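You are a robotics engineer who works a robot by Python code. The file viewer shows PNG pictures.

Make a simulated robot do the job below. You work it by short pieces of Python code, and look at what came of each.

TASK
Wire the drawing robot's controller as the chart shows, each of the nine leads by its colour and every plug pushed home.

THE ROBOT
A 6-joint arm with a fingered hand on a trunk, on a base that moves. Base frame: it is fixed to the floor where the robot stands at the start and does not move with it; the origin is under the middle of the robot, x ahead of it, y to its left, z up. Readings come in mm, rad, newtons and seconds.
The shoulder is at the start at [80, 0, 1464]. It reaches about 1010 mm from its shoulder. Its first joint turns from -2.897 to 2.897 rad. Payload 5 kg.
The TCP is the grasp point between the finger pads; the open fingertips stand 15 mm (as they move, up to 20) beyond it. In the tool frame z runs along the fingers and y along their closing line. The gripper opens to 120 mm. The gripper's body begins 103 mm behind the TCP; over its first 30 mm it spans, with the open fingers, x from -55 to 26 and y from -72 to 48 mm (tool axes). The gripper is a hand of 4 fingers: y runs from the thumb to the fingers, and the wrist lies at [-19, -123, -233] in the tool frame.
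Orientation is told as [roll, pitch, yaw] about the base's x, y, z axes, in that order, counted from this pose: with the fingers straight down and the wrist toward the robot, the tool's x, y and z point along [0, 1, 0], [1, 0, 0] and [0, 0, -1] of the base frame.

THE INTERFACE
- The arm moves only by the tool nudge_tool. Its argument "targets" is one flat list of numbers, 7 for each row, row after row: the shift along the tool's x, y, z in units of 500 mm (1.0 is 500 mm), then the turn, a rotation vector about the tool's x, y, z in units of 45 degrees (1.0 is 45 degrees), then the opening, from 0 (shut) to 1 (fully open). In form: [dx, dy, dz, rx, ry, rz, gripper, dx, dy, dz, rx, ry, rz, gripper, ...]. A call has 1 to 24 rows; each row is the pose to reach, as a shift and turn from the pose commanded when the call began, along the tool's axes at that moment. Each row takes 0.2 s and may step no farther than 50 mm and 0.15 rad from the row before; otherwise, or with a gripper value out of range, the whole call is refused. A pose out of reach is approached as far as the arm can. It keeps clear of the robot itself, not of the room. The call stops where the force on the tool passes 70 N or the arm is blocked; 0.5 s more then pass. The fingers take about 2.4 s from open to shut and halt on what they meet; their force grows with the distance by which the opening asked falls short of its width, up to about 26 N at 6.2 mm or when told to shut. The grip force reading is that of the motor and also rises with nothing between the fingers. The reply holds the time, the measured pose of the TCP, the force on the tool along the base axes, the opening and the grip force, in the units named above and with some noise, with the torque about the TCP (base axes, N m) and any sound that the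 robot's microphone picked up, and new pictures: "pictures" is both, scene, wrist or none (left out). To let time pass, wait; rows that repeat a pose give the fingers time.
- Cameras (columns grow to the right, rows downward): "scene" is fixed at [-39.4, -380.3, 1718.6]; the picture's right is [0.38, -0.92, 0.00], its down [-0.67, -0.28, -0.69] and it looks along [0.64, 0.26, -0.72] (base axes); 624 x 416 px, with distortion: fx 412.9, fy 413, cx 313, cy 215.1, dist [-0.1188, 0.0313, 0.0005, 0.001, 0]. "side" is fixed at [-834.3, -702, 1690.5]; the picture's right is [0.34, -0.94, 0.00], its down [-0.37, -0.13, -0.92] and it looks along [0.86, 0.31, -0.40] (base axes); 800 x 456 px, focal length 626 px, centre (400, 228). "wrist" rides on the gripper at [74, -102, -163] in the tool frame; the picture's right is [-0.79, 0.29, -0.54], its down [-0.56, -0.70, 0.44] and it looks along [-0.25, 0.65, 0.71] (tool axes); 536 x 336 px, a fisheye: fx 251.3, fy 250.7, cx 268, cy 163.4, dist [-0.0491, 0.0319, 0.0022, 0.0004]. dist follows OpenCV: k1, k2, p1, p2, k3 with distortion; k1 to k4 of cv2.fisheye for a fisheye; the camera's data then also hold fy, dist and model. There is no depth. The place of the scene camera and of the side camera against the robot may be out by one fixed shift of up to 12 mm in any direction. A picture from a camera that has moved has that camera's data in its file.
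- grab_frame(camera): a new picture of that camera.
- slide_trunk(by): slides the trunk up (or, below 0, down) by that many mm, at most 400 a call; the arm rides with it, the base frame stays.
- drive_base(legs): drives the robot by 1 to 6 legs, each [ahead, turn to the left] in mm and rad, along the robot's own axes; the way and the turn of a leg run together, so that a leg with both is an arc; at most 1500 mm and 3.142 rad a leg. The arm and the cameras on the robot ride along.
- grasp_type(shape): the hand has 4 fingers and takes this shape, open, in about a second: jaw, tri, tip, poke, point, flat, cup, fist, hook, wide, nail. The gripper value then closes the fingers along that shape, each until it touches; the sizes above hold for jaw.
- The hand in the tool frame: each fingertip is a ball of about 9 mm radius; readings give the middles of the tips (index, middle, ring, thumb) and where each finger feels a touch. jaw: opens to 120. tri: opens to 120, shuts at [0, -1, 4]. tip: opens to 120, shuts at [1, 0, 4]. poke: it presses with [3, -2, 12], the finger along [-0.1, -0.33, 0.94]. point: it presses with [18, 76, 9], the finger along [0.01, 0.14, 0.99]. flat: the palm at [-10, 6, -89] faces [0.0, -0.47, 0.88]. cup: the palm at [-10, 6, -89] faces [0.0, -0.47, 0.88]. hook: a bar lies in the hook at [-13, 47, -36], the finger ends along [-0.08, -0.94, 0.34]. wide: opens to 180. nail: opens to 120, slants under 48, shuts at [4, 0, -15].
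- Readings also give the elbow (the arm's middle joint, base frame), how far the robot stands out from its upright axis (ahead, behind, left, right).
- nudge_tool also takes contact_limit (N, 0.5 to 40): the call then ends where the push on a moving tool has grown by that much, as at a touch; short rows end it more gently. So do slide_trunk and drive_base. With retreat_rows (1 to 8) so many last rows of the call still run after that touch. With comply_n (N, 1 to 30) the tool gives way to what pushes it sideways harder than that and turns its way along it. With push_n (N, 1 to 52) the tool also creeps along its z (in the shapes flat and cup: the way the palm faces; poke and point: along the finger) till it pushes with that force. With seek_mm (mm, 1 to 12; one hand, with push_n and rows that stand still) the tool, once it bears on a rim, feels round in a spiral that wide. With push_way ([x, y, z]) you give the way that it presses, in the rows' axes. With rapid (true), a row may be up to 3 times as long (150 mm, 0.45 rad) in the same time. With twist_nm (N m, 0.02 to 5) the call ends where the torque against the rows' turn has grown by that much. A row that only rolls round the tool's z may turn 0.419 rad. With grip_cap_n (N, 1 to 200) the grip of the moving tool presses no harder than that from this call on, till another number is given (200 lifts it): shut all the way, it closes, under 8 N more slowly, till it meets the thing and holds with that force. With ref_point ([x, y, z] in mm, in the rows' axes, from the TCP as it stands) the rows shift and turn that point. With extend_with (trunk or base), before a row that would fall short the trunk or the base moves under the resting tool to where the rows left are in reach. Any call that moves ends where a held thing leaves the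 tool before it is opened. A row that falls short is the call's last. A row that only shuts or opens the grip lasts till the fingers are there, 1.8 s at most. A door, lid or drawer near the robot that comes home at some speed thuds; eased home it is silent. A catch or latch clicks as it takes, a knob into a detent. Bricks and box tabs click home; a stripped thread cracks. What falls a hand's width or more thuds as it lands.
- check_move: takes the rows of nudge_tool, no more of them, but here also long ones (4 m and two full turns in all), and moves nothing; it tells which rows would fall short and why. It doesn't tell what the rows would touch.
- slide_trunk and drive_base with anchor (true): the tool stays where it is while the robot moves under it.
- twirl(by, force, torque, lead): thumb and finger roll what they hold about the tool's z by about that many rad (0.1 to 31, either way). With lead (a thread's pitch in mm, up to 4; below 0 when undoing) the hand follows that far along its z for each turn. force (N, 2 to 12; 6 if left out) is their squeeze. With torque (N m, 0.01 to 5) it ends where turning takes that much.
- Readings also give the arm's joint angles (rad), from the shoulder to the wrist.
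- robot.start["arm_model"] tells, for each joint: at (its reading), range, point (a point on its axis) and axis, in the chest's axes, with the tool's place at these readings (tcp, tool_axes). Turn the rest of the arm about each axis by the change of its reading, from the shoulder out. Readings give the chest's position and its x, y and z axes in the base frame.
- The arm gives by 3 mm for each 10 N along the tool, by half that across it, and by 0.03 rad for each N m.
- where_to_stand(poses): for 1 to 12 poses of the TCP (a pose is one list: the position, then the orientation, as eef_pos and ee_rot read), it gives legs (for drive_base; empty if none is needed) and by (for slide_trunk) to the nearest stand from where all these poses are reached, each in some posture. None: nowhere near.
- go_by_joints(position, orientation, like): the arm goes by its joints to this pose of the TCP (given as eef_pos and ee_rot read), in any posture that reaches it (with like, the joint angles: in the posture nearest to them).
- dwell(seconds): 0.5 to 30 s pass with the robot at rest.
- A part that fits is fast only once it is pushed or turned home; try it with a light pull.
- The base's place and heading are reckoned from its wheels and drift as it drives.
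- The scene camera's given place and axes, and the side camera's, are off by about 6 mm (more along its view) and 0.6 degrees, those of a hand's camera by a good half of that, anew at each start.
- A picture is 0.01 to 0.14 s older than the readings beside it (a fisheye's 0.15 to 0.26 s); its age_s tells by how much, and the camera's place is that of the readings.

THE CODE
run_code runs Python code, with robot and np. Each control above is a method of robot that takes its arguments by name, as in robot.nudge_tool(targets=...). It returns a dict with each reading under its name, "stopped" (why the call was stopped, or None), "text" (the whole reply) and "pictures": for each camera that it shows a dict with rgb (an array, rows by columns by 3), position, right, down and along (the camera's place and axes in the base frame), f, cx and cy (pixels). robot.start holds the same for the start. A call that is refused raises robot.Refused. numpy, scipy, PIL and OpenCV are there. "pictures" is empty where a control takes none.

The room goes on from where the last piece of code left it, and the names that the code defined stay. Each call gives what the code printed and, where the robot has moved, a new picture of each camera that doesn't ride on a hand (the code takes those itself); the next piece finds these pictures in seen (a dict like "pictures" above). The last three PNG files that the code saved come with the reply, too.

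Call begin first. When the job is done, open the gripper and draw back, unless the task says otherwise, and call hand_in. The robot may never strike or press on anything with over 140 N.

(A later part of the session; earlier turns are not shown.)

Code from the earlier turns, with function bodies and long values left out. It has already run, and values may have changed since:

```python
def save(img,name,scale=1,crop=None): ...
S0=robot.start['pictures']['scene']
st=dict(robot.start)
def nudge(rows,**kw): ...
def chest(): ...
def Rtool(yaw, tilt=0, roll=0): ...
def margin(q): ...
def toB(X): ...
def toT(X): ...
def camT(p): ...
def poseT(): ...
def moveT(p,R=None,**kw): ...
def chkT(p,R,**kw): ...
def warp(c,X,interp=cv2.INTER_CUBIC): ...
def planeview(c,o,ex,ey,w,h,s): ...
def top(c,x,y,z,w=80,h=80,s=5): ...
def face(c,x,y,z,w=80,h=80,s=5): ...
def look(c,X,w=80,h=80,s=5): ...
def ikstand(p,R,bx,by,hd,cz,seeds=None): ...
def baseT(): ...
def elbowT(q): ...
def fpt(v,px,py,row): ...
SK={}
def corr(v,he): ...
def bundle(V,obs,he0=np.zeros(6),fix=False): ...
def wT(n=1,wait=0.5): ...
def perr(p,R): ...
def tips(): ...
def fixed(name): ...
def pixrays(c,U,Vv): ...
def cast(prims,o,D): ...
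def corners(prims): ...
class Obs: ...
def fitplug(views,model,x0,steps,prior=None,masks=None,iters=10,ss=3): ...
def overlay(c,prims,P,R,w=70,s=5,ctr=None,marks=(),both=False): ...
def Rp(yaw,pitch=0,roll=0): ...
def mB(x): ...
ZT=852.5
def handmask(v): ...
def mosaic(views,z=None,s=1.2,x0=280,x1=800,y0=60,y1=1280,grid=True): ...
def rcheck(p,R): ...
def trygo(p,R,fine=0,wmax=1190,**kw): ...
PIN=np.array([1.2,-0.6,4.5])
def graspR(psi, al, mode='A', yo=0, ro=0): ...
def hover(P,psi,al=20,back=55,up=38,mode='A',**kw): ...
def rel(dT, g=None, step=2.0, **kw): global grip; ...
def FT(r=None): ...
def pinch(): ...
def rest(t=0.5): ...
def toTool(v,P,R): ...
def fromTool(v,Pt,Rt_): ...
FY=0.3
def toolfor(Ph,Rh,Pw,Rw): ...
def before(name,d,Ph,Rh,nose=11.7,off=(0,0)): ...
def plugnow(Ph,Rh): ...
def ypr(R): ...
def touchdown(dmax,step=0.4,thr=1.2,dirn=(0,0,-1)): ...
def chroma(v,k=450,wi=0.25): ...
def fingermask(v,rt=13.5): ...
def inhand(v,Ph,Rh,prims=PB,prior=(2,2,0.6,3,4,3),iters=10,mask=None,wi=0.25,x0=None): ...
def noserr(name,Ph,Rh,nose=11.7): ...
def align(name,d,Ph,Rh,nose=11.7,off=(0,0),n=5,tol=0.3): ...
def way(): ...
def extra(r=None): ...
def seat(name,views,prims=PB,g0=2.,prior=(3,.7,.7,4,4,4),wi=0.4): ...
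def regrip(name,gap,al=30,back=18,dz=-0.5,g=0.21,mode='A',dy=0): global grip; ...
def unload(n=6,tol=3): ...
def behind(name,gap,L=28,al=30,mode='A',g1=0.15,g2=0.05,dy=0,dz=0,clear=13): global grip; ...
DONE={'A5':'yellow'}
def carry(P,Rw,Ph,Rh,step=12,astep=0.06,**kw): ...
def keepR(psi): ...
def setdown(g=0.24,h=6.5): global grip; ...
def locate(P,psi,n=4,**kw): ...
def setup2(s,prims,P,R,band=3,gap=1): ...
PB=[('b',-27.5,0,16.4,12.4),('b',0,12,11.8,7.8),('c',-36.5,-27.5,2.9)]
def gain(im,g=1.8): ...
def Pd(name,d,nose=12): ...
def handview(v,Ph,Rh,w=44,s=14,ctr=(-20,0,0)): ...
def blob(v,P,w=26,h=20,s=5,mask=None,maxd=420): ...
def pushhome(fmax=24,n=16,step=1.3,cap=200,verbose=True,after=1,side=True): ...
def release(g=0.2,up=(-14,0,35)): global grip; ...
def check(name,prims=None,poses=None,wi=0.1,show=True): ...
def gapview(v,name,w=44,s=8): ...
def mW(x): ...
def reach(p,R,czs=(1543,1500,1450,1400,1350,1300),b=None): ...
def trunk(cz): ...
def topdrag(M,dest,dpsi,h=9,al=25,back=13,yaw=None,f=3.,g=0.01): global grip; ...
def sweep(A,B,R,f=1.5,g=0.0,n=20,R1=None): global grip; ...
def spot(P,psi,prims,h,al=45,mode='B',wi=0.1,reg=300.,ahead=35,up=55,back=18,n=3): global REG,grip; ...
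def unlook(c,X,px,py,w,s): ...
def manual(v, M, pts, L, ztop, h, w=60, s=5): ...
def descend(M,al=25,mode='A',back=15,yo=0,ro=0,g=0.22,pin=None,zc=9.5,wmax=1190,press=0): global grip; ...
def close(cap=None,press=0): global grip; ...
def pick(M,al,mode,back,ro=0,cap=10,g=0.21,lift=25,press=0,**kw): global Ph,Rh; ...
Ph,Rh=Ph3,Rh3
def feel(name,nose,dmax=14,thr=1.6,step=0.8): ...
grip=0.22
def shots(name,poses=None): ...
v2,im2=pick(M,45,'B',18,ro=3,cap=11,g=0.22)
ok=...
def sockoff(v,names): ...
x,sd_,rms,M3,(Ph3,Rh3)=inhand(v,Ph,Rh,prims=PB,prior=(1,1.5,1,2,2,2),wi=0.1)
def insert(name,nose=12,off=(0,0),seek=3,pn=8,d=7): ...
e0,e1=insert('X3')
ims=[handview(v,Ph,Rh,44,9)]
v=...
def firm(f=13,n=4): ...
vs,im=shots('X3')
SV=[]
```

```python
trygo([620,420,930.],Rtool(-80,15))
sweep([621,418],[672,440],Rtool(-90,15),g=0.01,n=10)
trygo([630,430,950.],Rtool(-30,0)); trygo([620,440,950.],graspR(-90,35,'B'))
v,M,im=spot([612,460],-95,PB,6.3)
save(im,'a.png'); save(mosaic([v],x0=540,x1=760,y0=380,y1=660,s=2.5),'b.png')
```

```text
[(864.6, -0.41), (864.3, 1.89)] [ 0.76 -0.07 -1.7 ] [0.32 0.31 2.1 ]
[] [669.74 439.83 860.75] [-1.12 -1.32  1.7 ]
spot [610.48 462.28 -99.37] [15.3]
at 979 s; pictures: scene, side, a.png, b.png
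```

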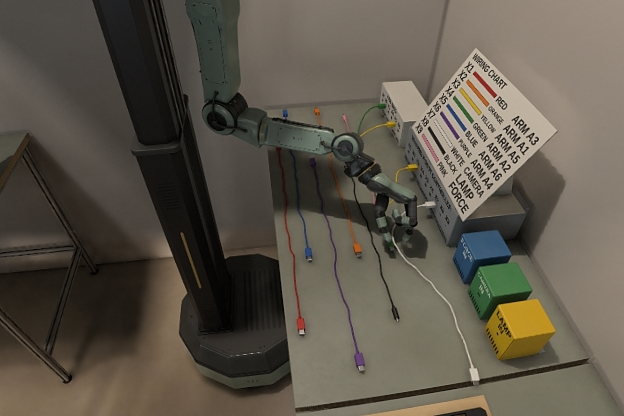

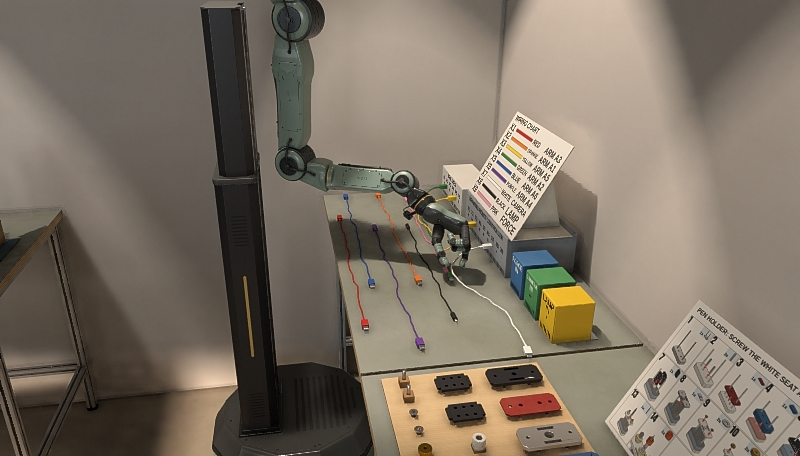

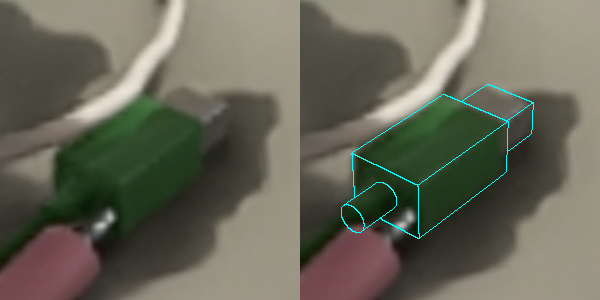

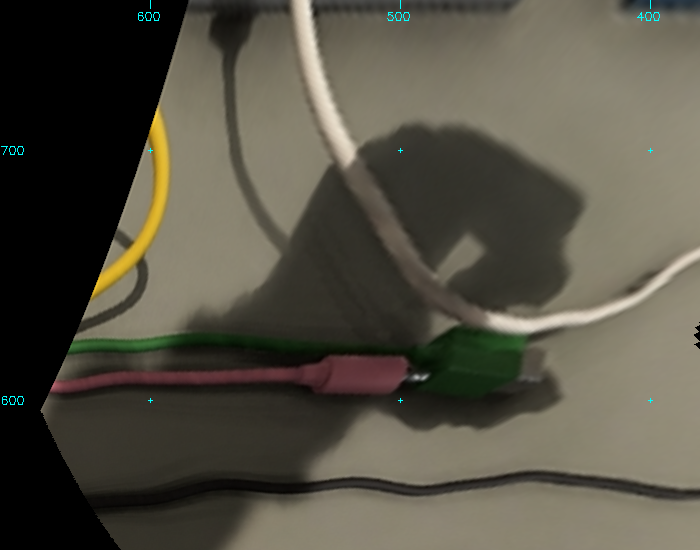

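```python
def slidein(M,al,mode,back,ro=0,g=0.22,ahead=48,side=-3,pin=None):
    global grip
    pin=PIN if pin is None else pin
    psi=ypr(M[2])[0]; R=graspR(psi,al,mode,0,ro); a=M[2][:,0]; G=M[1]-a*back; G[2]=ZT+9.5; A=G+a*ahead+M[2][:,1]*side
    grip=0.02
    if not (trygo(A+[0,0,28]-R@pin,R,fine=1) and trygo(A+[0,0,4]-R@pin,R,contact_limit=4)): return False
    print(touchdown(8,0.6,thr=1.5)[-1],pinch()[2]-ZT); rel([0,0,0.6]); grip=g; nudge([[0]*6+[grip]]*2); rest()
    e=G+a*(ahead-8)-pinch(); e[2]=0; rel(e,step=2); rest()
    e=G-pinch(); e[2]=0; rel(e,step=2,contact_limit=5); print(st['stopped']); rest()
    log=touchdown(4,0.5,thr=1.2); print('in',pinch()-G,FT(),st.get('touch')); return True
slidein(M,45,'B',17,ro=3)
v0=wT(2); save(gain(overlay(v0,*M,w=70,both=True),1.3),'a.png')
```

```text
(865.3, 2.14) 9.008022561217672
None
in [ 0.41 -0.01 -1.5 ] [-0.41  0.6   5.62] [None, None, None, [4.5, -27.5, 15.2]]
at 1006 s; pictures: scene, side, a.png
```

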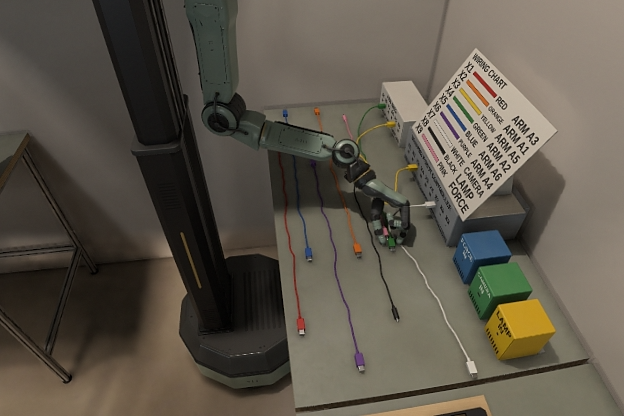

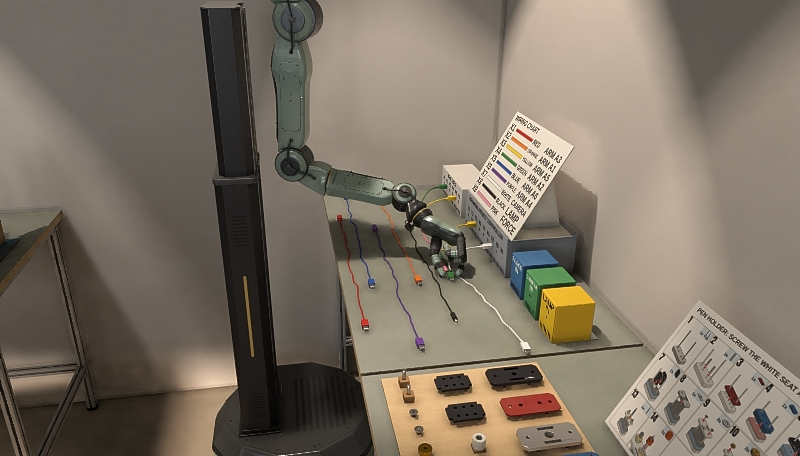

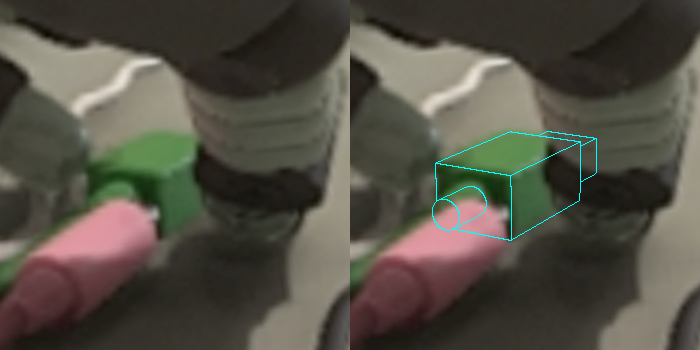

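```python
for i in range(5):
    if FT()[2]<1.6: break
    rel([0,0,0.6]); rest()
print(FT(),pinch()[2]-ZT)
close(cap=11); v1=wT(2); Ph,Rh=toTool(v1,M[1],M[2]); rel([0,-4,30],step=4); v2=wT(3); print(st['finger_gap'],st['gripper_force'],st['touch'])
ims=[gain(overlay(v2,PB,*fromTool(v2,Ph,Rh),w=44,s=9)),handview(v2,Ph,Rh,44,9)]
if 12<st['finger_gap']<18:
    ok=carry([625,480,950],Rp(-85),Ph,Rh) and carry([690,590,960],Rp(-45),Ph,Rh) and carry([712,692,925],Rp(0),Ph,Rh) and carry(Pd('X4',22),Rp(FY),Ph,Rh,fine=1)
    print(ok,st['finger_gap'],st['gripper_force'],st['touch'],FT())
    v=wT(3); sockoff(v,['X5','X6']); ims.append(handview(v,Ph,Rh,44,9))
save(np.hstack(ims),'a.png')
```

```text
[0.06 0.28 0.64] 9.390104219734667
gripped 12.0 10.7 [ 0.62 -1.48  2.37] [[0.2, 9.5, 5.7], None, None, [0.9, -6.9, 3.3]] []
12.0 10.3 [[2.0, 10.3, 4.7], None, None, [1.4, -6.4, 2.9]]
at 1015 s; pictures: scene, side, a.png
```

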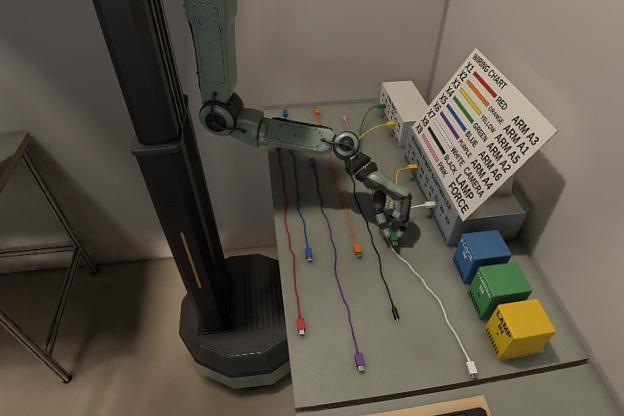

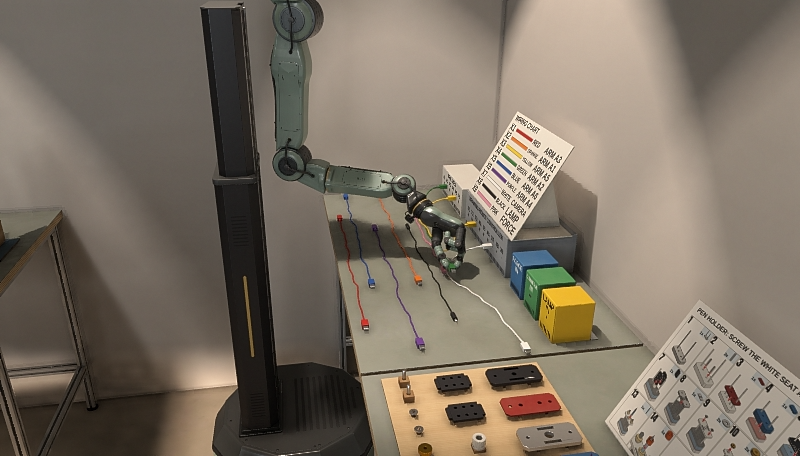

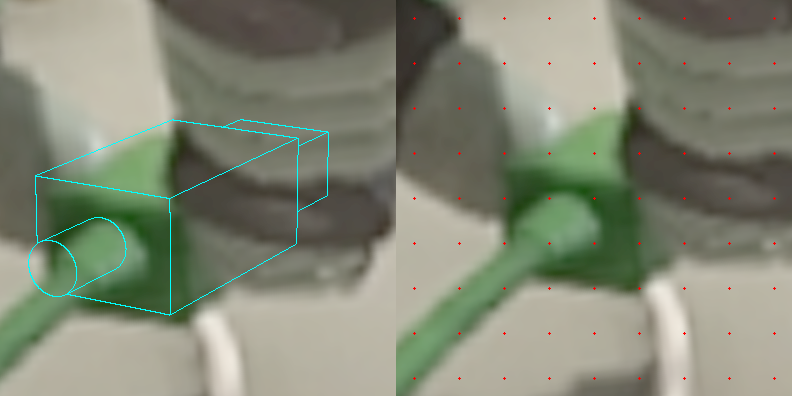

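```python
ok=carry([625,480,950],Rp(-85),Ph,Rh) and carry([690,590,960],Rp(-45),Ph,Rh) and carry([712,692,925],Rp(0),Ph,Rh) and carry(Pd('X4',22),Rp(FY),Ph,Rh,fine=1)
print(ok,st['finger_gap'],st['gripper_force'],st['touch'],FT())
v=wT(3); sockoff(v,['X5','X6']); ims=[handview(v2,Ph,Rh,44,8),handview(v,Ph,Rh,44,8)]
e0,e1=insert('X4')
v=wT(2); ims.append(handview(v,Ph,Rh,44,8))
if e1[0]>4.5:
    ok=pushhome(); firm(); print(ok); v=wT(2); ims.append(handview(v,Ph,Rh,44,8))
save(np.hstack(ims),'a.png')
```

```text
NO [676.11 603.8  967.7 ] would fall short: row 1, 2, 3, 4, 5, 6 (row 1: the arm would meet the robot's body; short by 17.0 mm and 0.105 rad; another posture of the arm reaches the last pose; with extend_with the robot looks for a place from which the rows are in reach)
False 12.0 11.2 [[1.7, 9.5, 4.8], None, None, [1.2, -6.9, 2.6]] [-0.32  0.65 -0.1 ]
  X6 [ 0.   -0.9  -1.19]
aligned [-24.53  -8.77  -5.65]
touch True [-24.65  -9.69  -5.96] [-19.73  -5.97   9.45]
['the tool went since the first touch: [-2.0, 2.0, 1.6]', 'stops so far: 1, the hardest at 71 N']
after seek [-27.    -9.62  -4.12] [-6.62 -1.48  1.57] 11.7 11.8
at 1047 s; hardest force stop 71 N; pictures: scene, side, a.png
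```

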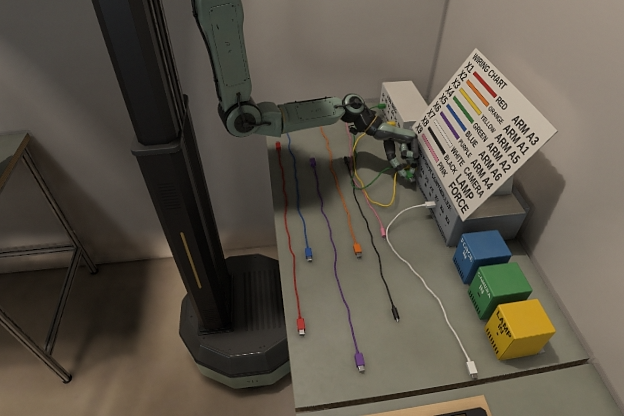

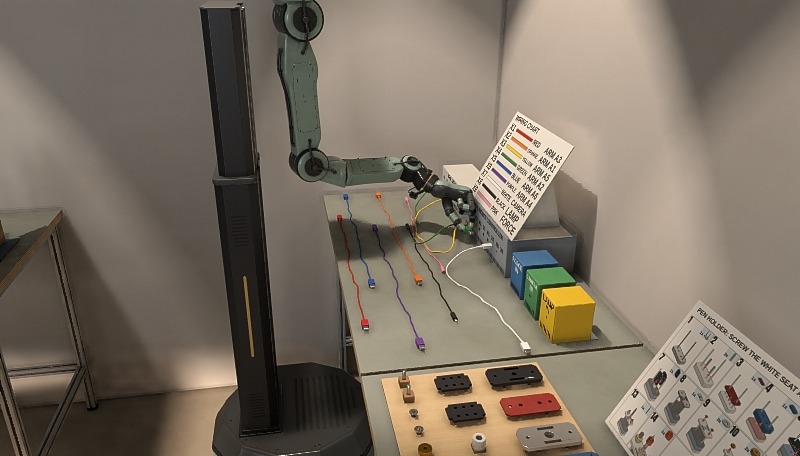

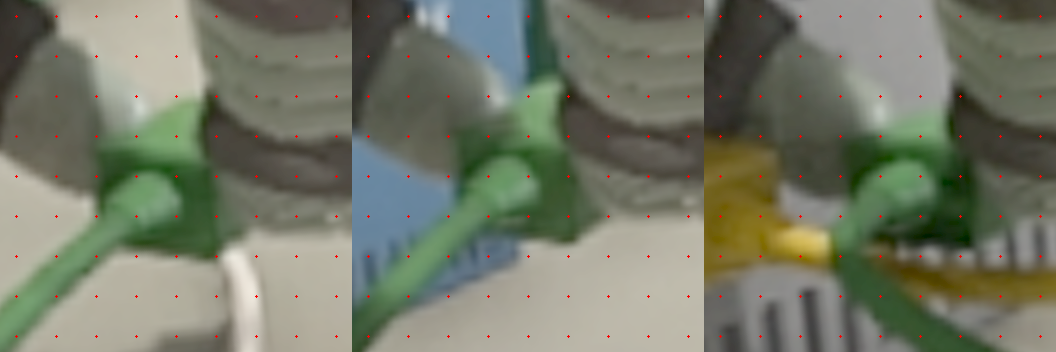

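```python
rel([-30,0,4],step=4); rest(); print(FT(),st['finger_gap'],st['gripper_force'],st.get('touch'),ypr(plugnow(Ph,Rh)[1]),st['joint angles'])
class Halt(Exception): pass
def must(ok,msg=''):
    if not ok: raise Halt('move failed '+msg+' '+str(st['stopped']))
_align=align
def align(name,d,Ph,Rh,nose=12,**kw):
    e=noserr(name,Ph,Rh,nose); a=ypr(plugnow(Ph,Rh)[1])
    if np.abs(e[1:]).max()>8 or e[0]<-35 or abs(a[0])>10: raise Halt('not before the socket %s %s'%(e,a))
    return _align(name,d,Ph,Rh,nose,**kw)
v=wT(3); save(gain(v['rgb'],1.3),'a.png',2)
s1=robot.grab_frame(camera='scene')['pictures']['scene']['rgb']
d=np.abs(s1.astype(int)-S0['rgb'].astype(int)).sum(2).clip(0,255).astype(np.uint8)
save(np.hstack([s1[40:330,360:580],np.dstack([d]*3)[40:330,360:580]]),'b.png',2.5)
```

```text
[-0.32 -0.19  0.01] 11.3 10.8 [[0.8, 7.1, 4.1], None, None, [-1.8, -10.3, 4.2]] [-81.18  -1.4    5.22] [-0.304, -0.141, 0.0, 1.646, -0.974, -0.911, 0.335]
at 1050 s; pictures: scene, side, a.png, b.png
```

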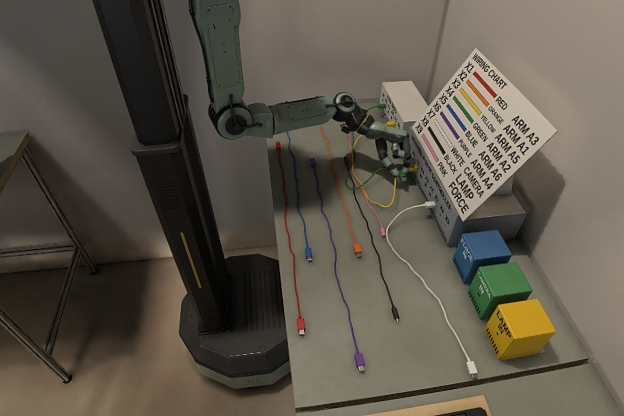

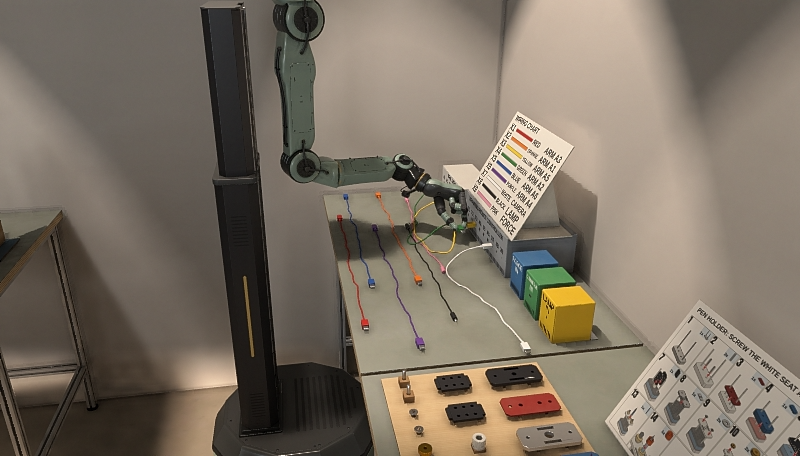

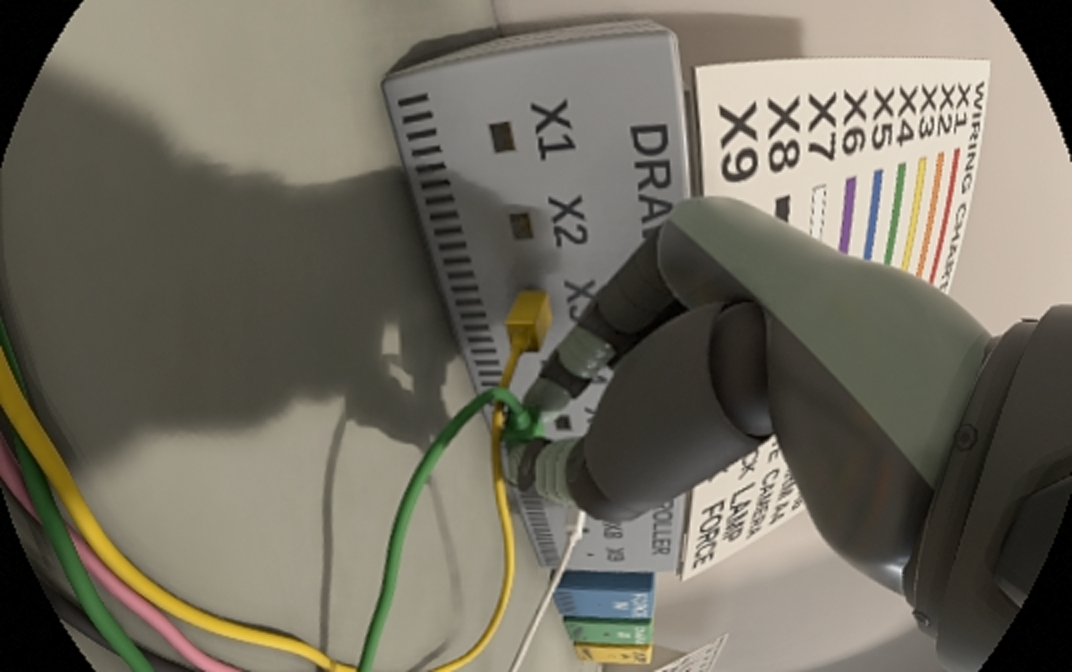

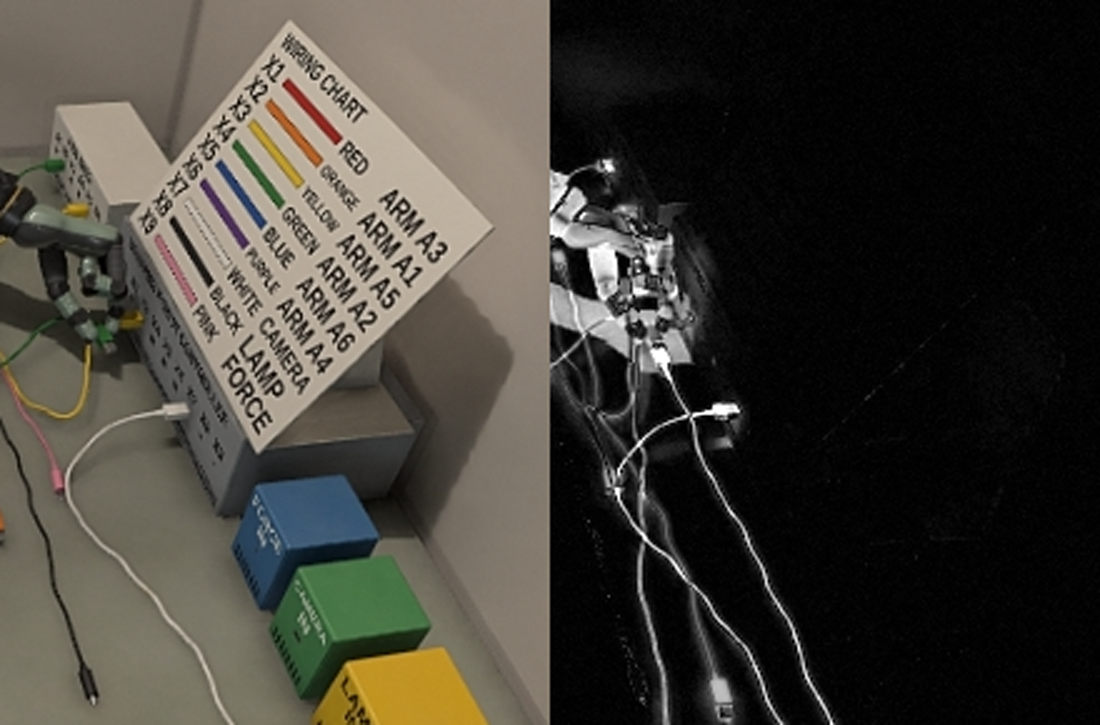

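```python
def pR(P,psi): return toolfor(Ph,Rh,np.array(P,float),Rp(psi))
for P,psi in (([690,680,935],-80),([700,670,940],-50),([712,680,935],-25),([715,692,925],0)):
    must(carry(P,Rp(psi),Ph,Rh,contact_limit=8),str(P)); print(st['joint angles'])
must(carry(Pd('X4',22),Rp(FY),Ph,Rh,fine=1,contact_limit=8))
print(st['finger_gap'],st['gripper_force'],st['touch'],FT())
v=wT(3); sockoff(v,['X5','X6'])
save(np.hstack([handview(v2,Ph,Rh,44,10),handview(v,Ph,Rh,44,10),gain(overlay(v,PB,*fromTool(v,Ph,Rh),w=44,s=10))]),'a.png')
```

```text
[-0.281, -0.169, 0.0, 1.796, -0.852, -1.002, 0.098]
[0.093, -0.293, 0.0, 1.913, 0.079, -0.611, -1.077]
[0.382, -0.216, 0.0, 1.843, 0.813, -0.965, -2.011]
[0.525, -0.052, 0.0, 1.653, 1.0, -1.405, -2.419]
11.3 11.0 [[1.7, 7.7, 4.1], None, None, [-1.1, -10.1, 3.6]] [-0.22  0.01 -0.6 ]
  X5 [ 0.   -0.18  1.16]
at 1062 s; pictures: scene, side, a.png
```

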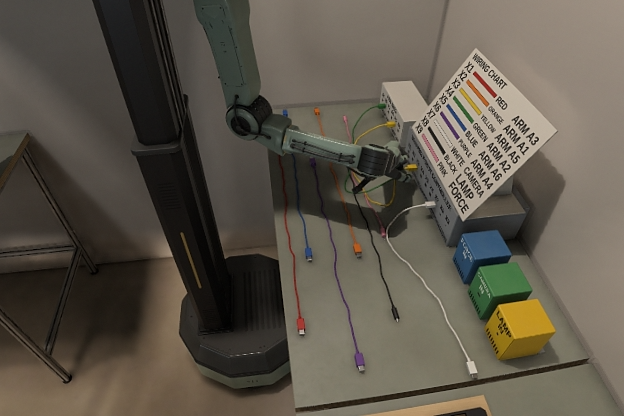

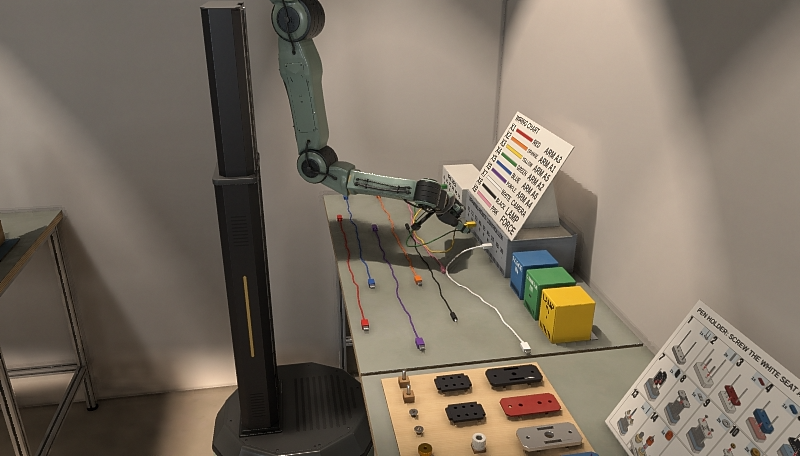

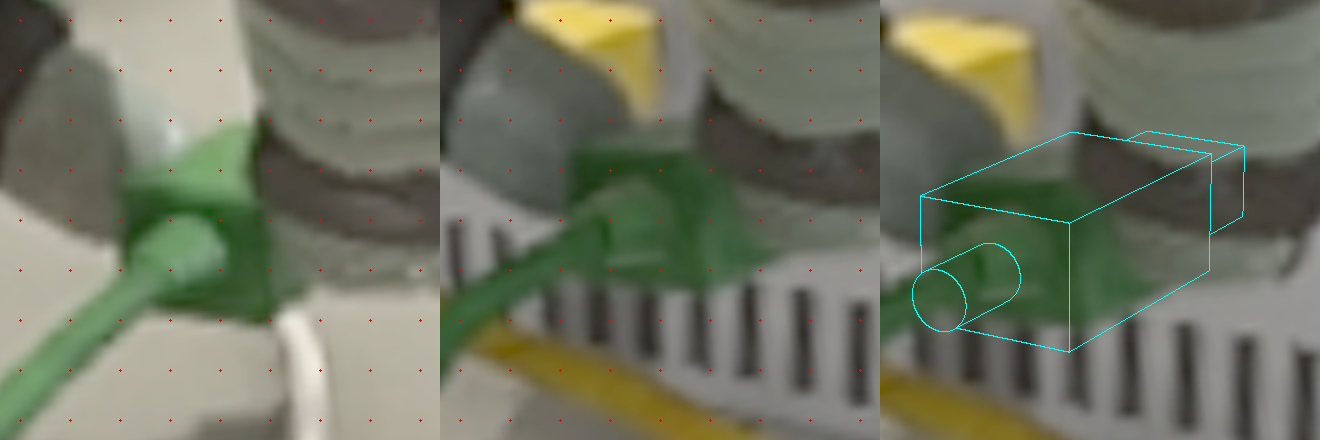

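```python
must(carry([705,700,935],Rp(0),Ph,Rh,contact_limit=8)); must(carry([705,820,930],Rp(12),Ph,Rh,contact_limit=8)); must(carry([705,825,882],Rp(12),Ph,Rh,contact_limit=6))
P,psi=setdown(g=0.23); print(P,psi)
R=graspR(psi+8,45,'B'); must(trygo(np.array([712,830,925.])-R@PIN,R)); v=wT(3)
save(mosaic([v],x0=520,x1=770,y0=680,y1=980,s=2.2),'b.png')
x,rms,M=locate(P,psi+10,views=[v],prims=PB,h=6.3,wi=0.1); print(x,rms); save(gain(overlay(v,*M,both=True,w=60),1.3),'a.png')
```

```text
set [690.38 819.81 863.99] (866.9, 1.02)
[705.72 824.78 859.2 ] 12.181109429912638
[704.04 821.51  39.47] [21.9]
at 1086 s; pictures: scene, side, b.png, a.png
```

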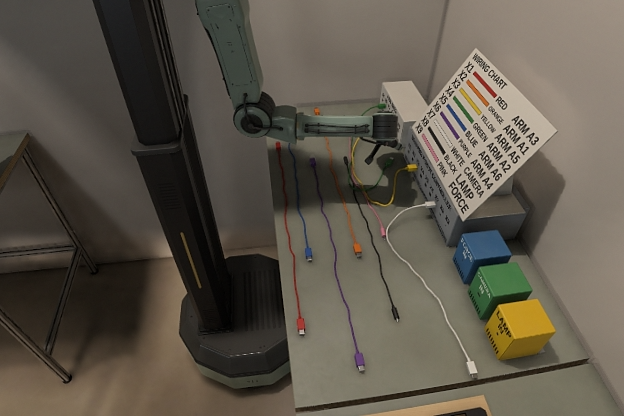

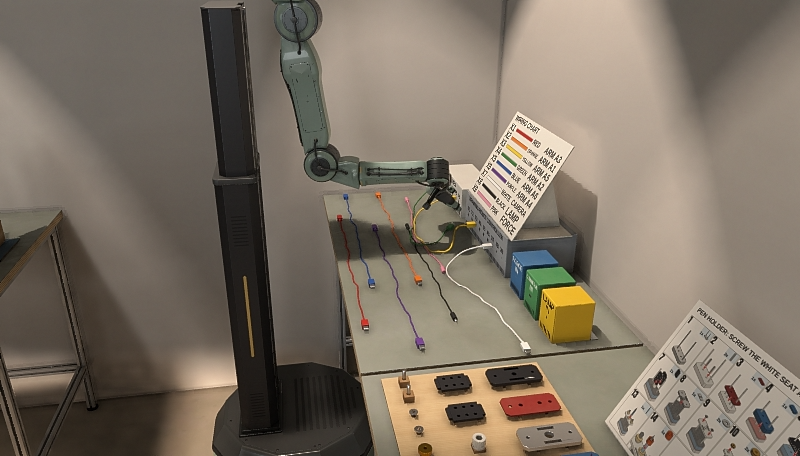

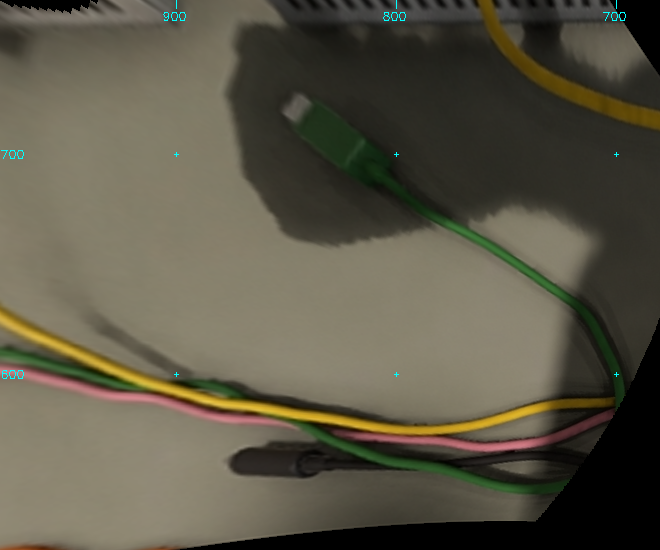

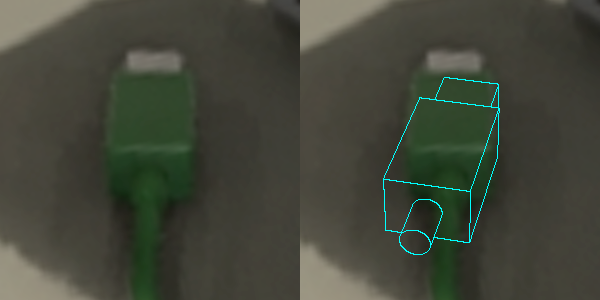

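```python
must(trygo([670,820,970.],Rtool(50,-15))); must(trygo([660,810,960.],Rtool(-25,10)))
v,M,im=spot([714,837],50,PB,6.3,al=25,mode='A')
v2,im2=pick(M,25,'A',16,ro=-1.5,cap=11,g=0.22)
save(np.hstack([im[:,300:],im2]),'a.png')
```

```text
spot [708.54 832.67  49.87] [9.9]
down [-1.96 -1.57  1.27] [(866.6, 0.4), (866.6, 4.13)] [-0.2  -0.3   0.08] tip z 10.461682806639601 11.082500212462037
gripped 14.5 10.9 [-0.18  0.06 -0.02] [[2.1, 8.5, 3.2], None, None, [0.0, -8.6, 2.7]] ['stops so far: 1, the hardest at 71 N']
lifted 14.5 11.1 [[2.3, 7.2, 4.0], None, None, [0.2, -8.6, 3.1]]
at 1117 s; pictures: scene, side, a.png
```

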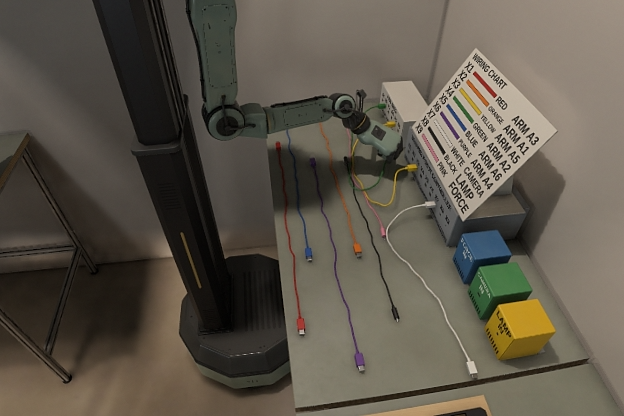

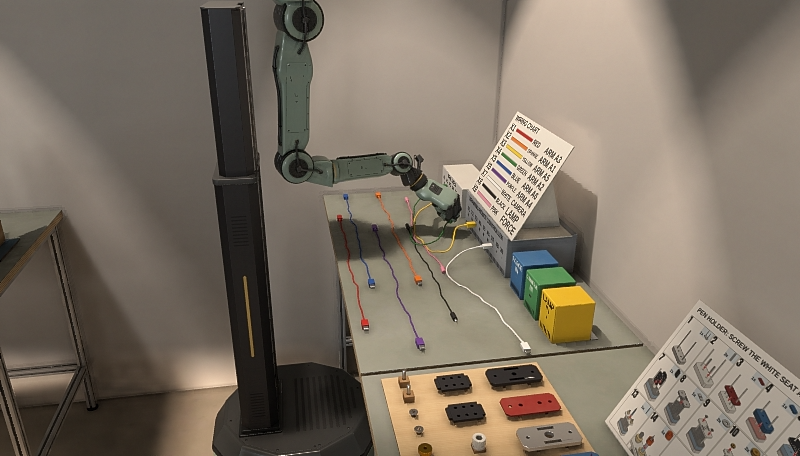

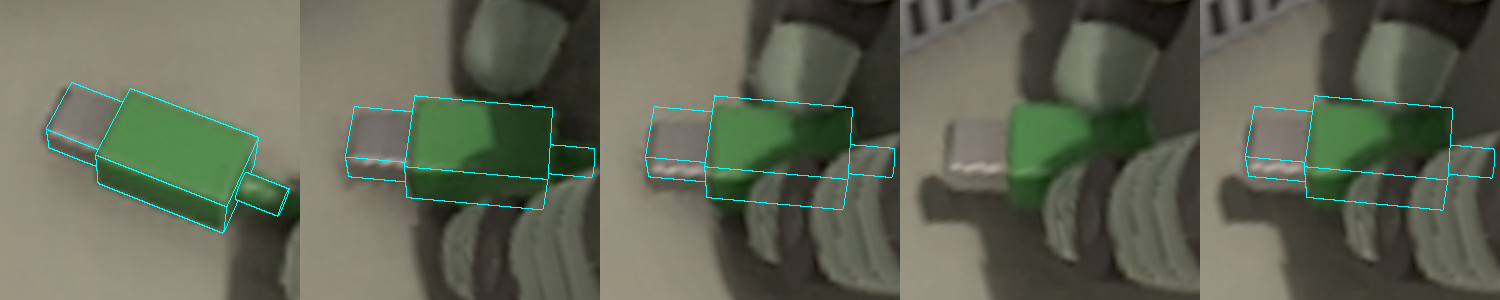

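```python
_extra=extra
def extra(r=None): return [l for l in _extra(r) if not l.startswith('stops so far')]
must(carry([700,815,935],Rp(35),Ph,Rh,contact_limit=8)); must(carry([705,700,940],Rp(0),Ph,Rh,contact_limit=8)); must(carry(Pd('X4',25),Rp(FY),Ph,Rh,fine=1,contact_limit=6))
v=wT(3); sockoff(v,['X2','X5','X6'])
x,sd_,rms,M3,(Ph3,Rh3)=inhand(v,Ph,Rh,prims=PB,prior=(2,2,.6,4,3,2),wi=0.1); print(x,rms,st['finger_gap'],st['touch'])
save(gain(np.hstack([overlay(v,PB,*fromTool(v,Ph,Rh),w=60,s=7,both=True),overlay(v,*M3,w=60,s=7)]),1.5),'a.png')
```

```text
X2 [ 0.   -0.68 -1.04]
  X5 [0.   0.42 1.33]
  X6 [0.   1.13 1.45]
[-1.07 -1.03 -0.36  5.28 -0.22 -0.48] [8.4] 12.8 [[1.6, 7.6, 4.9], None, None, [0.4, -8.9, 3.8]]
at 1128 s; pictures: scene, side, a.png
```

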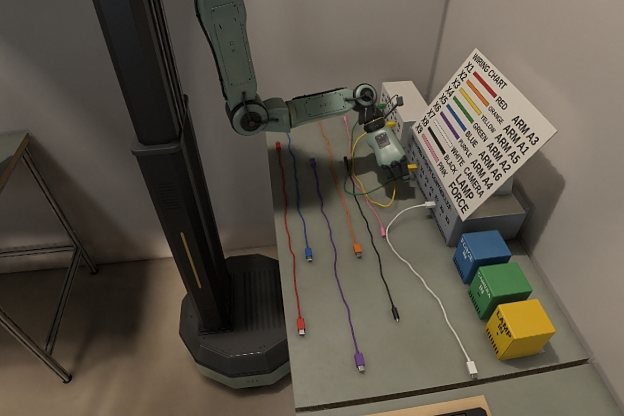

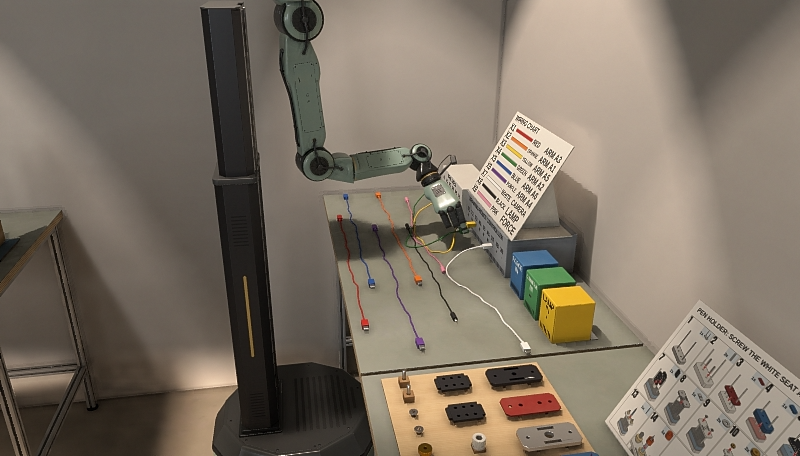

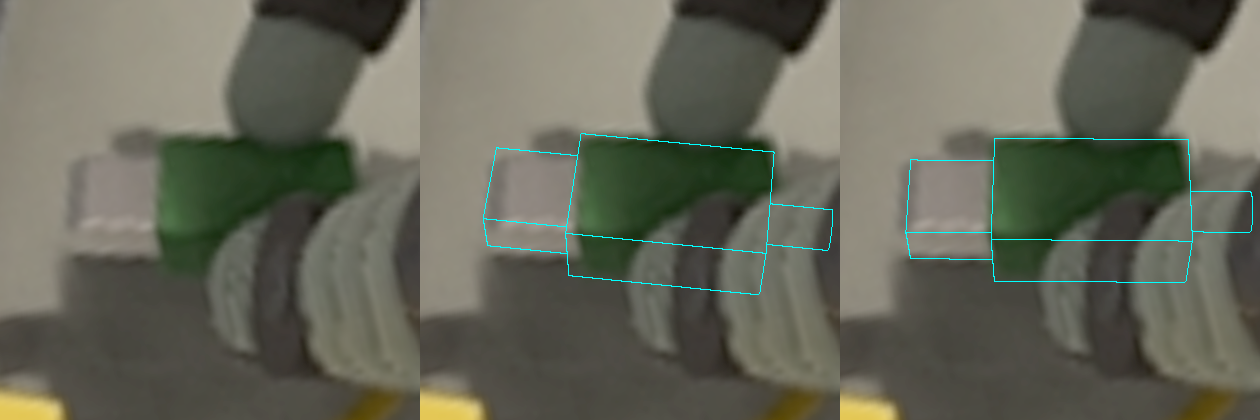

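```python
Ph,Rh=Ph3,Rh3
must(carry(Pd('X4',12),Rp(FY+1),Ph,Rh,fine=1,contact_limit=6))
e0,e1=insert('X4',off=(0.3,0.5),d=6)
v=wT(2); ims=[gain(overlay(v,PB,*fromTool(v,Ph,Rh),w=60,s=6,both=True),1.5)]
if e1[0]>5.5:
    ok=pushhome(); 
    if ok: firm()
    print(ok); v=wT(2); ims.append(gain(overlay(v,PB,*fromTool(v,Ph,Rh),w=60,s=6),1.5))
save(np.hstack(ims),'a.png')
```

```text
aligned [-5.97  0.73  0.73]
touch True [1.59 1.13 1.13] [-1.07 -0.41  0.04]
['the tool went since the first touch: [4.2, -5.5, 1.0]', 'stopped in row 6: it sank and bears again, or is held from two sides; the commanded pose is now the measured one']
after seek [9.31 1.88 1.44] [-4.79  0.55 -0.2 ] 15.0 11.7
[0.01 0.22 0.2 ] [-5.91 -1.2   0.33] 13.1 25.9 []
[0.36 0.02 0.  ] [-8.57  0.27  2.45] 13.1 25.7 []
[0.7 0.4 0.2] [-9.49  0.79  0.38] 13.4 26.3 []
[ 1.28  0.41 -0.1 ] [-10.78   0.45   1.79] 13.4 26.2 []
[ 0.29 -0.29  0.4 ] [-11.67   0.31   1.21] 13.4 26.0 []
[ 0.69 -0.4   0.5 ] [-13.93   0.81   1.2 ] 13.4 26.1 []
[ 1.99 -0.35  0.  ] [-15.23   1.14   1.01] 13.3 25.8 []
[3.1  1.55 0.4 ] [-13.98  -0.67   1.33] 12.1 26.0 ['heard: snap']
[3.38 1.62 0.4 ] [-15.55  -0.77   1.52] 12.1 25.8 []
firm [-15.55  -0.77   1.52] []
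True
at 1165 s; pictures: scene, side, a.png
```

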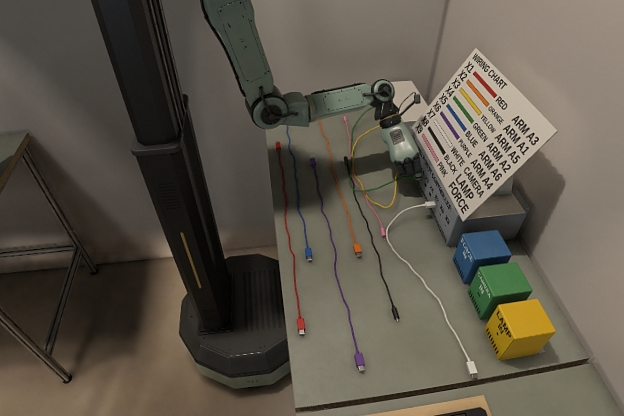

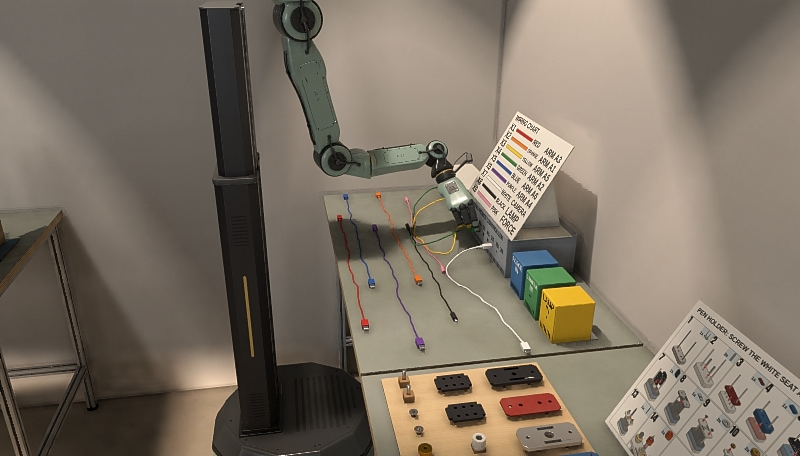

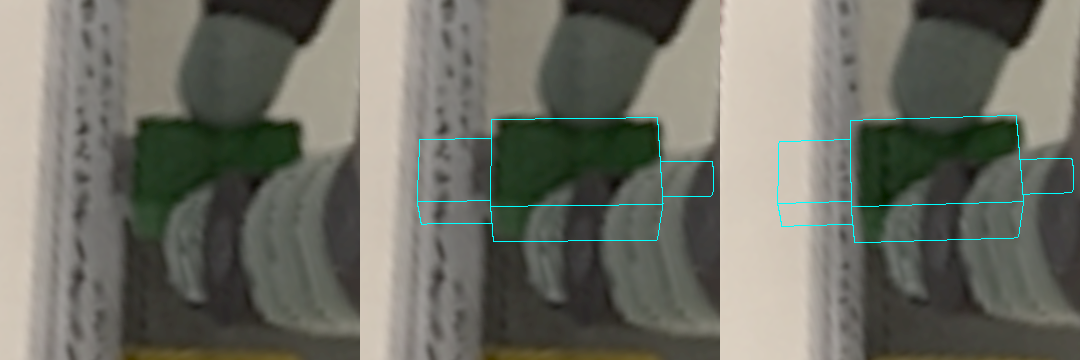

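```python
release(up=(-18,0,40)); DONE['X4']='green'
must(trygo([712,625,950.],Rtool(-62,18,0))); v=wT(3)
save(gain(look(v,[750,713,900],120,60,6),1.3),'a.png')
def survey(ys,x0=480,y0=160,y1=1160,s=1.4,X=640):
    global SV
    SV=[]
    for y in ys:
        if trygo([X,y,1000.],Rtool(-20,0,20)): SV.append(wT(2))
    return mosaic(SV,x0=x0,y0=y0,y1=y1,s=s)
save(survey([900,700,520,330],y0=200),'b.png')
```

```text
release at [-12.12  -1.4    0.87]
at 1186 s; pictures: scene, side, a.png, b.png
```

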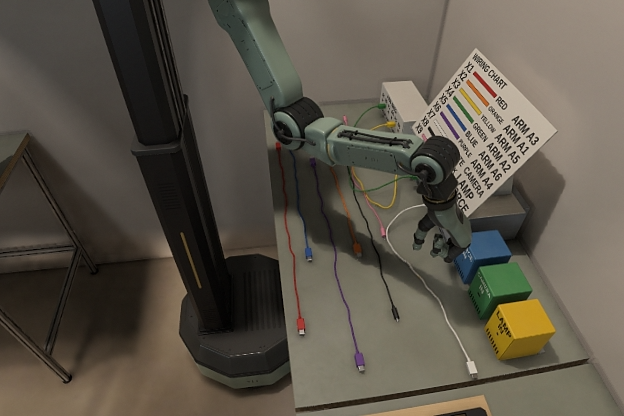

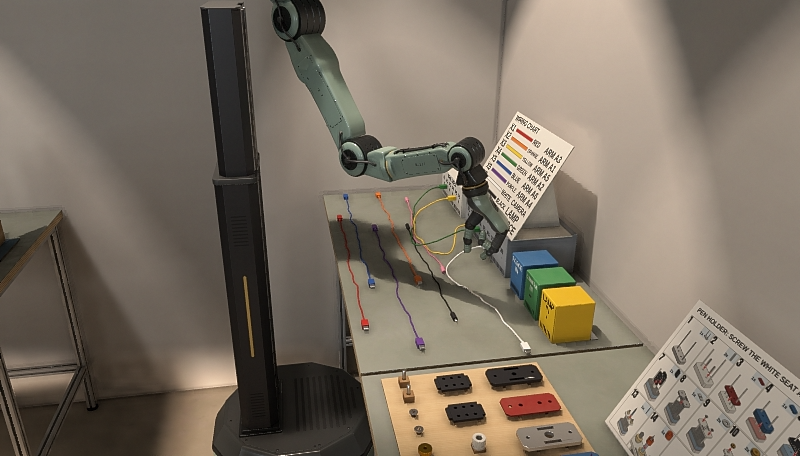

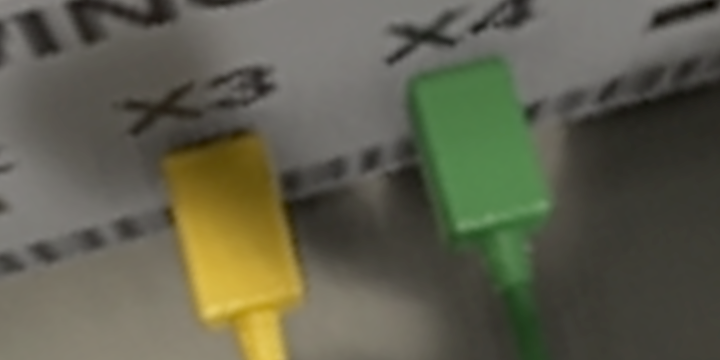

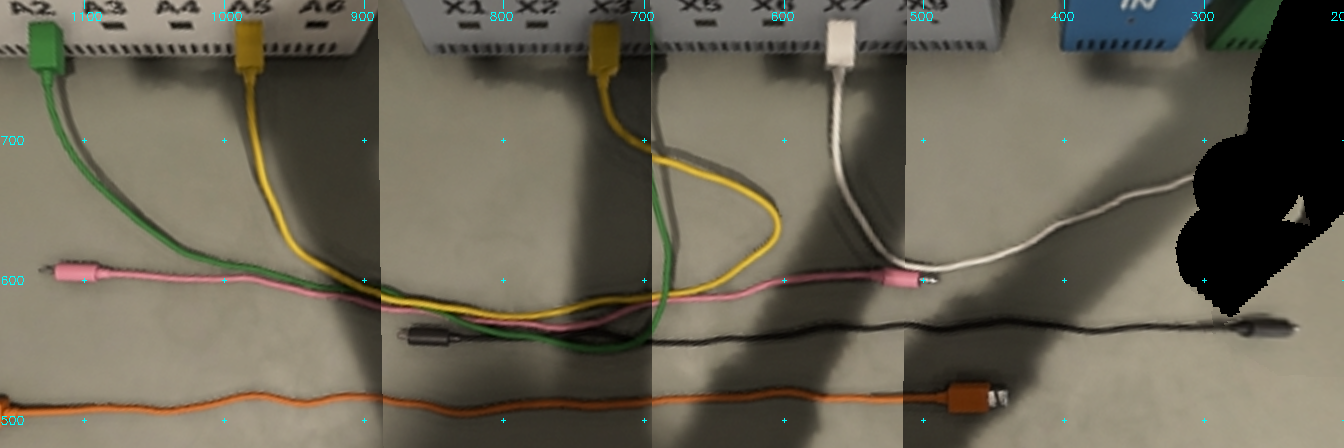

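```python
def regrip(name,gap,al=28,back=19,dz=-0.5,g=0.2,mode='A',dy=0,ro=0):
    global grip
    R=graspR(FY,al,mode,0,ro); G=SK[name]+Rp(FY)@[-gap-back,dy,dz]; grip=g
    must(trygo(G+[-20,0,45]-R@PIN,R)); must(trygo(G+[0,0,20]-R@PIN,R,fine=1,contact_limit=6)); must(trygo(G-R@PIN,R,fine=2,step=3,contact_limit=5)); print('at',pinch()-G,FT())
    grip=0.; nudge([[0]*6+[0.]]*3,grip_cap_n=11); rest(); print('gripped',st['finger_gap'],st['gripper_force'],FT(),st.get('touch'))
must(trygo([670,600,970.],Rtool(-60,20)))
regrip('X3',2.5,ro=-1.5)
v=wT(2); ims=[gain(look(v,SK['X3']-[14,0,0],60,60,6),1.3)]
ok=pushhome(fmax=19,n=12); print(ok)
if ok: firm()
v=wT(2); ims.append(gain(look(v,SK['X3']-[14,0,0],60,60,6),1.3))
release(up=(-14,0,40)); must(trygo([712,625,950.],Rtool(-62,18,0))); v=wT(3)
ims.append(gain(look(v,[750,713,900],120,60,6),1.3)); save(np.hstack(ims),'a.png')
```

```text
at [-1.76  0.39 -0.8 ] [-0.73  1.93  1.3 ]
gripped 9.3 10.1 [-1.46  0.37 -0.18] [[1.6, 8.0, 5.4], None, None, [-1.0, -9.9, 3.7]]
[0.15 0.26 0.  ] [-2.79 -1.    0.43] 9.2 26.3 []
[-0.01  0.58  0.2 ] [-3.8  -0.44  0.09] 9.2 26.1 []
[0.32 0.74 0.  ] [-6.58 -0.35  0.24] 8.9 26.1 []
[ 0.57 -0.22  0.9 ] [-8.74  0.26  0.32] 8.9 25.9 []
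[ 1.2  -0.12  1.3 ] [-11.12  -0.09   0.01] 8.9 25.9 []
[ 1.25 -0.04  1.2 ] [-12.08   0.31   0.09] 9.0 26.0 []
[1.56 0.48 0.4 ] [-16.33   1.31  -0.06] 8.9 26.0 []
[ 3.31 -0.08  0.  ] [-16.84   1.93   1.15] 8.9 26.3 []
[ 3.64  0.08 -0.2 ] [-17.99   0.47   2.71] 9.0 25.9 []
[3.6  0.21 0.6 ] [-19.77   1.95   1.34] 9.0 25.9 []
False
release at [-12.57   0.64   0.47]
at 1223 s; pictures: scene, side, a.png
```

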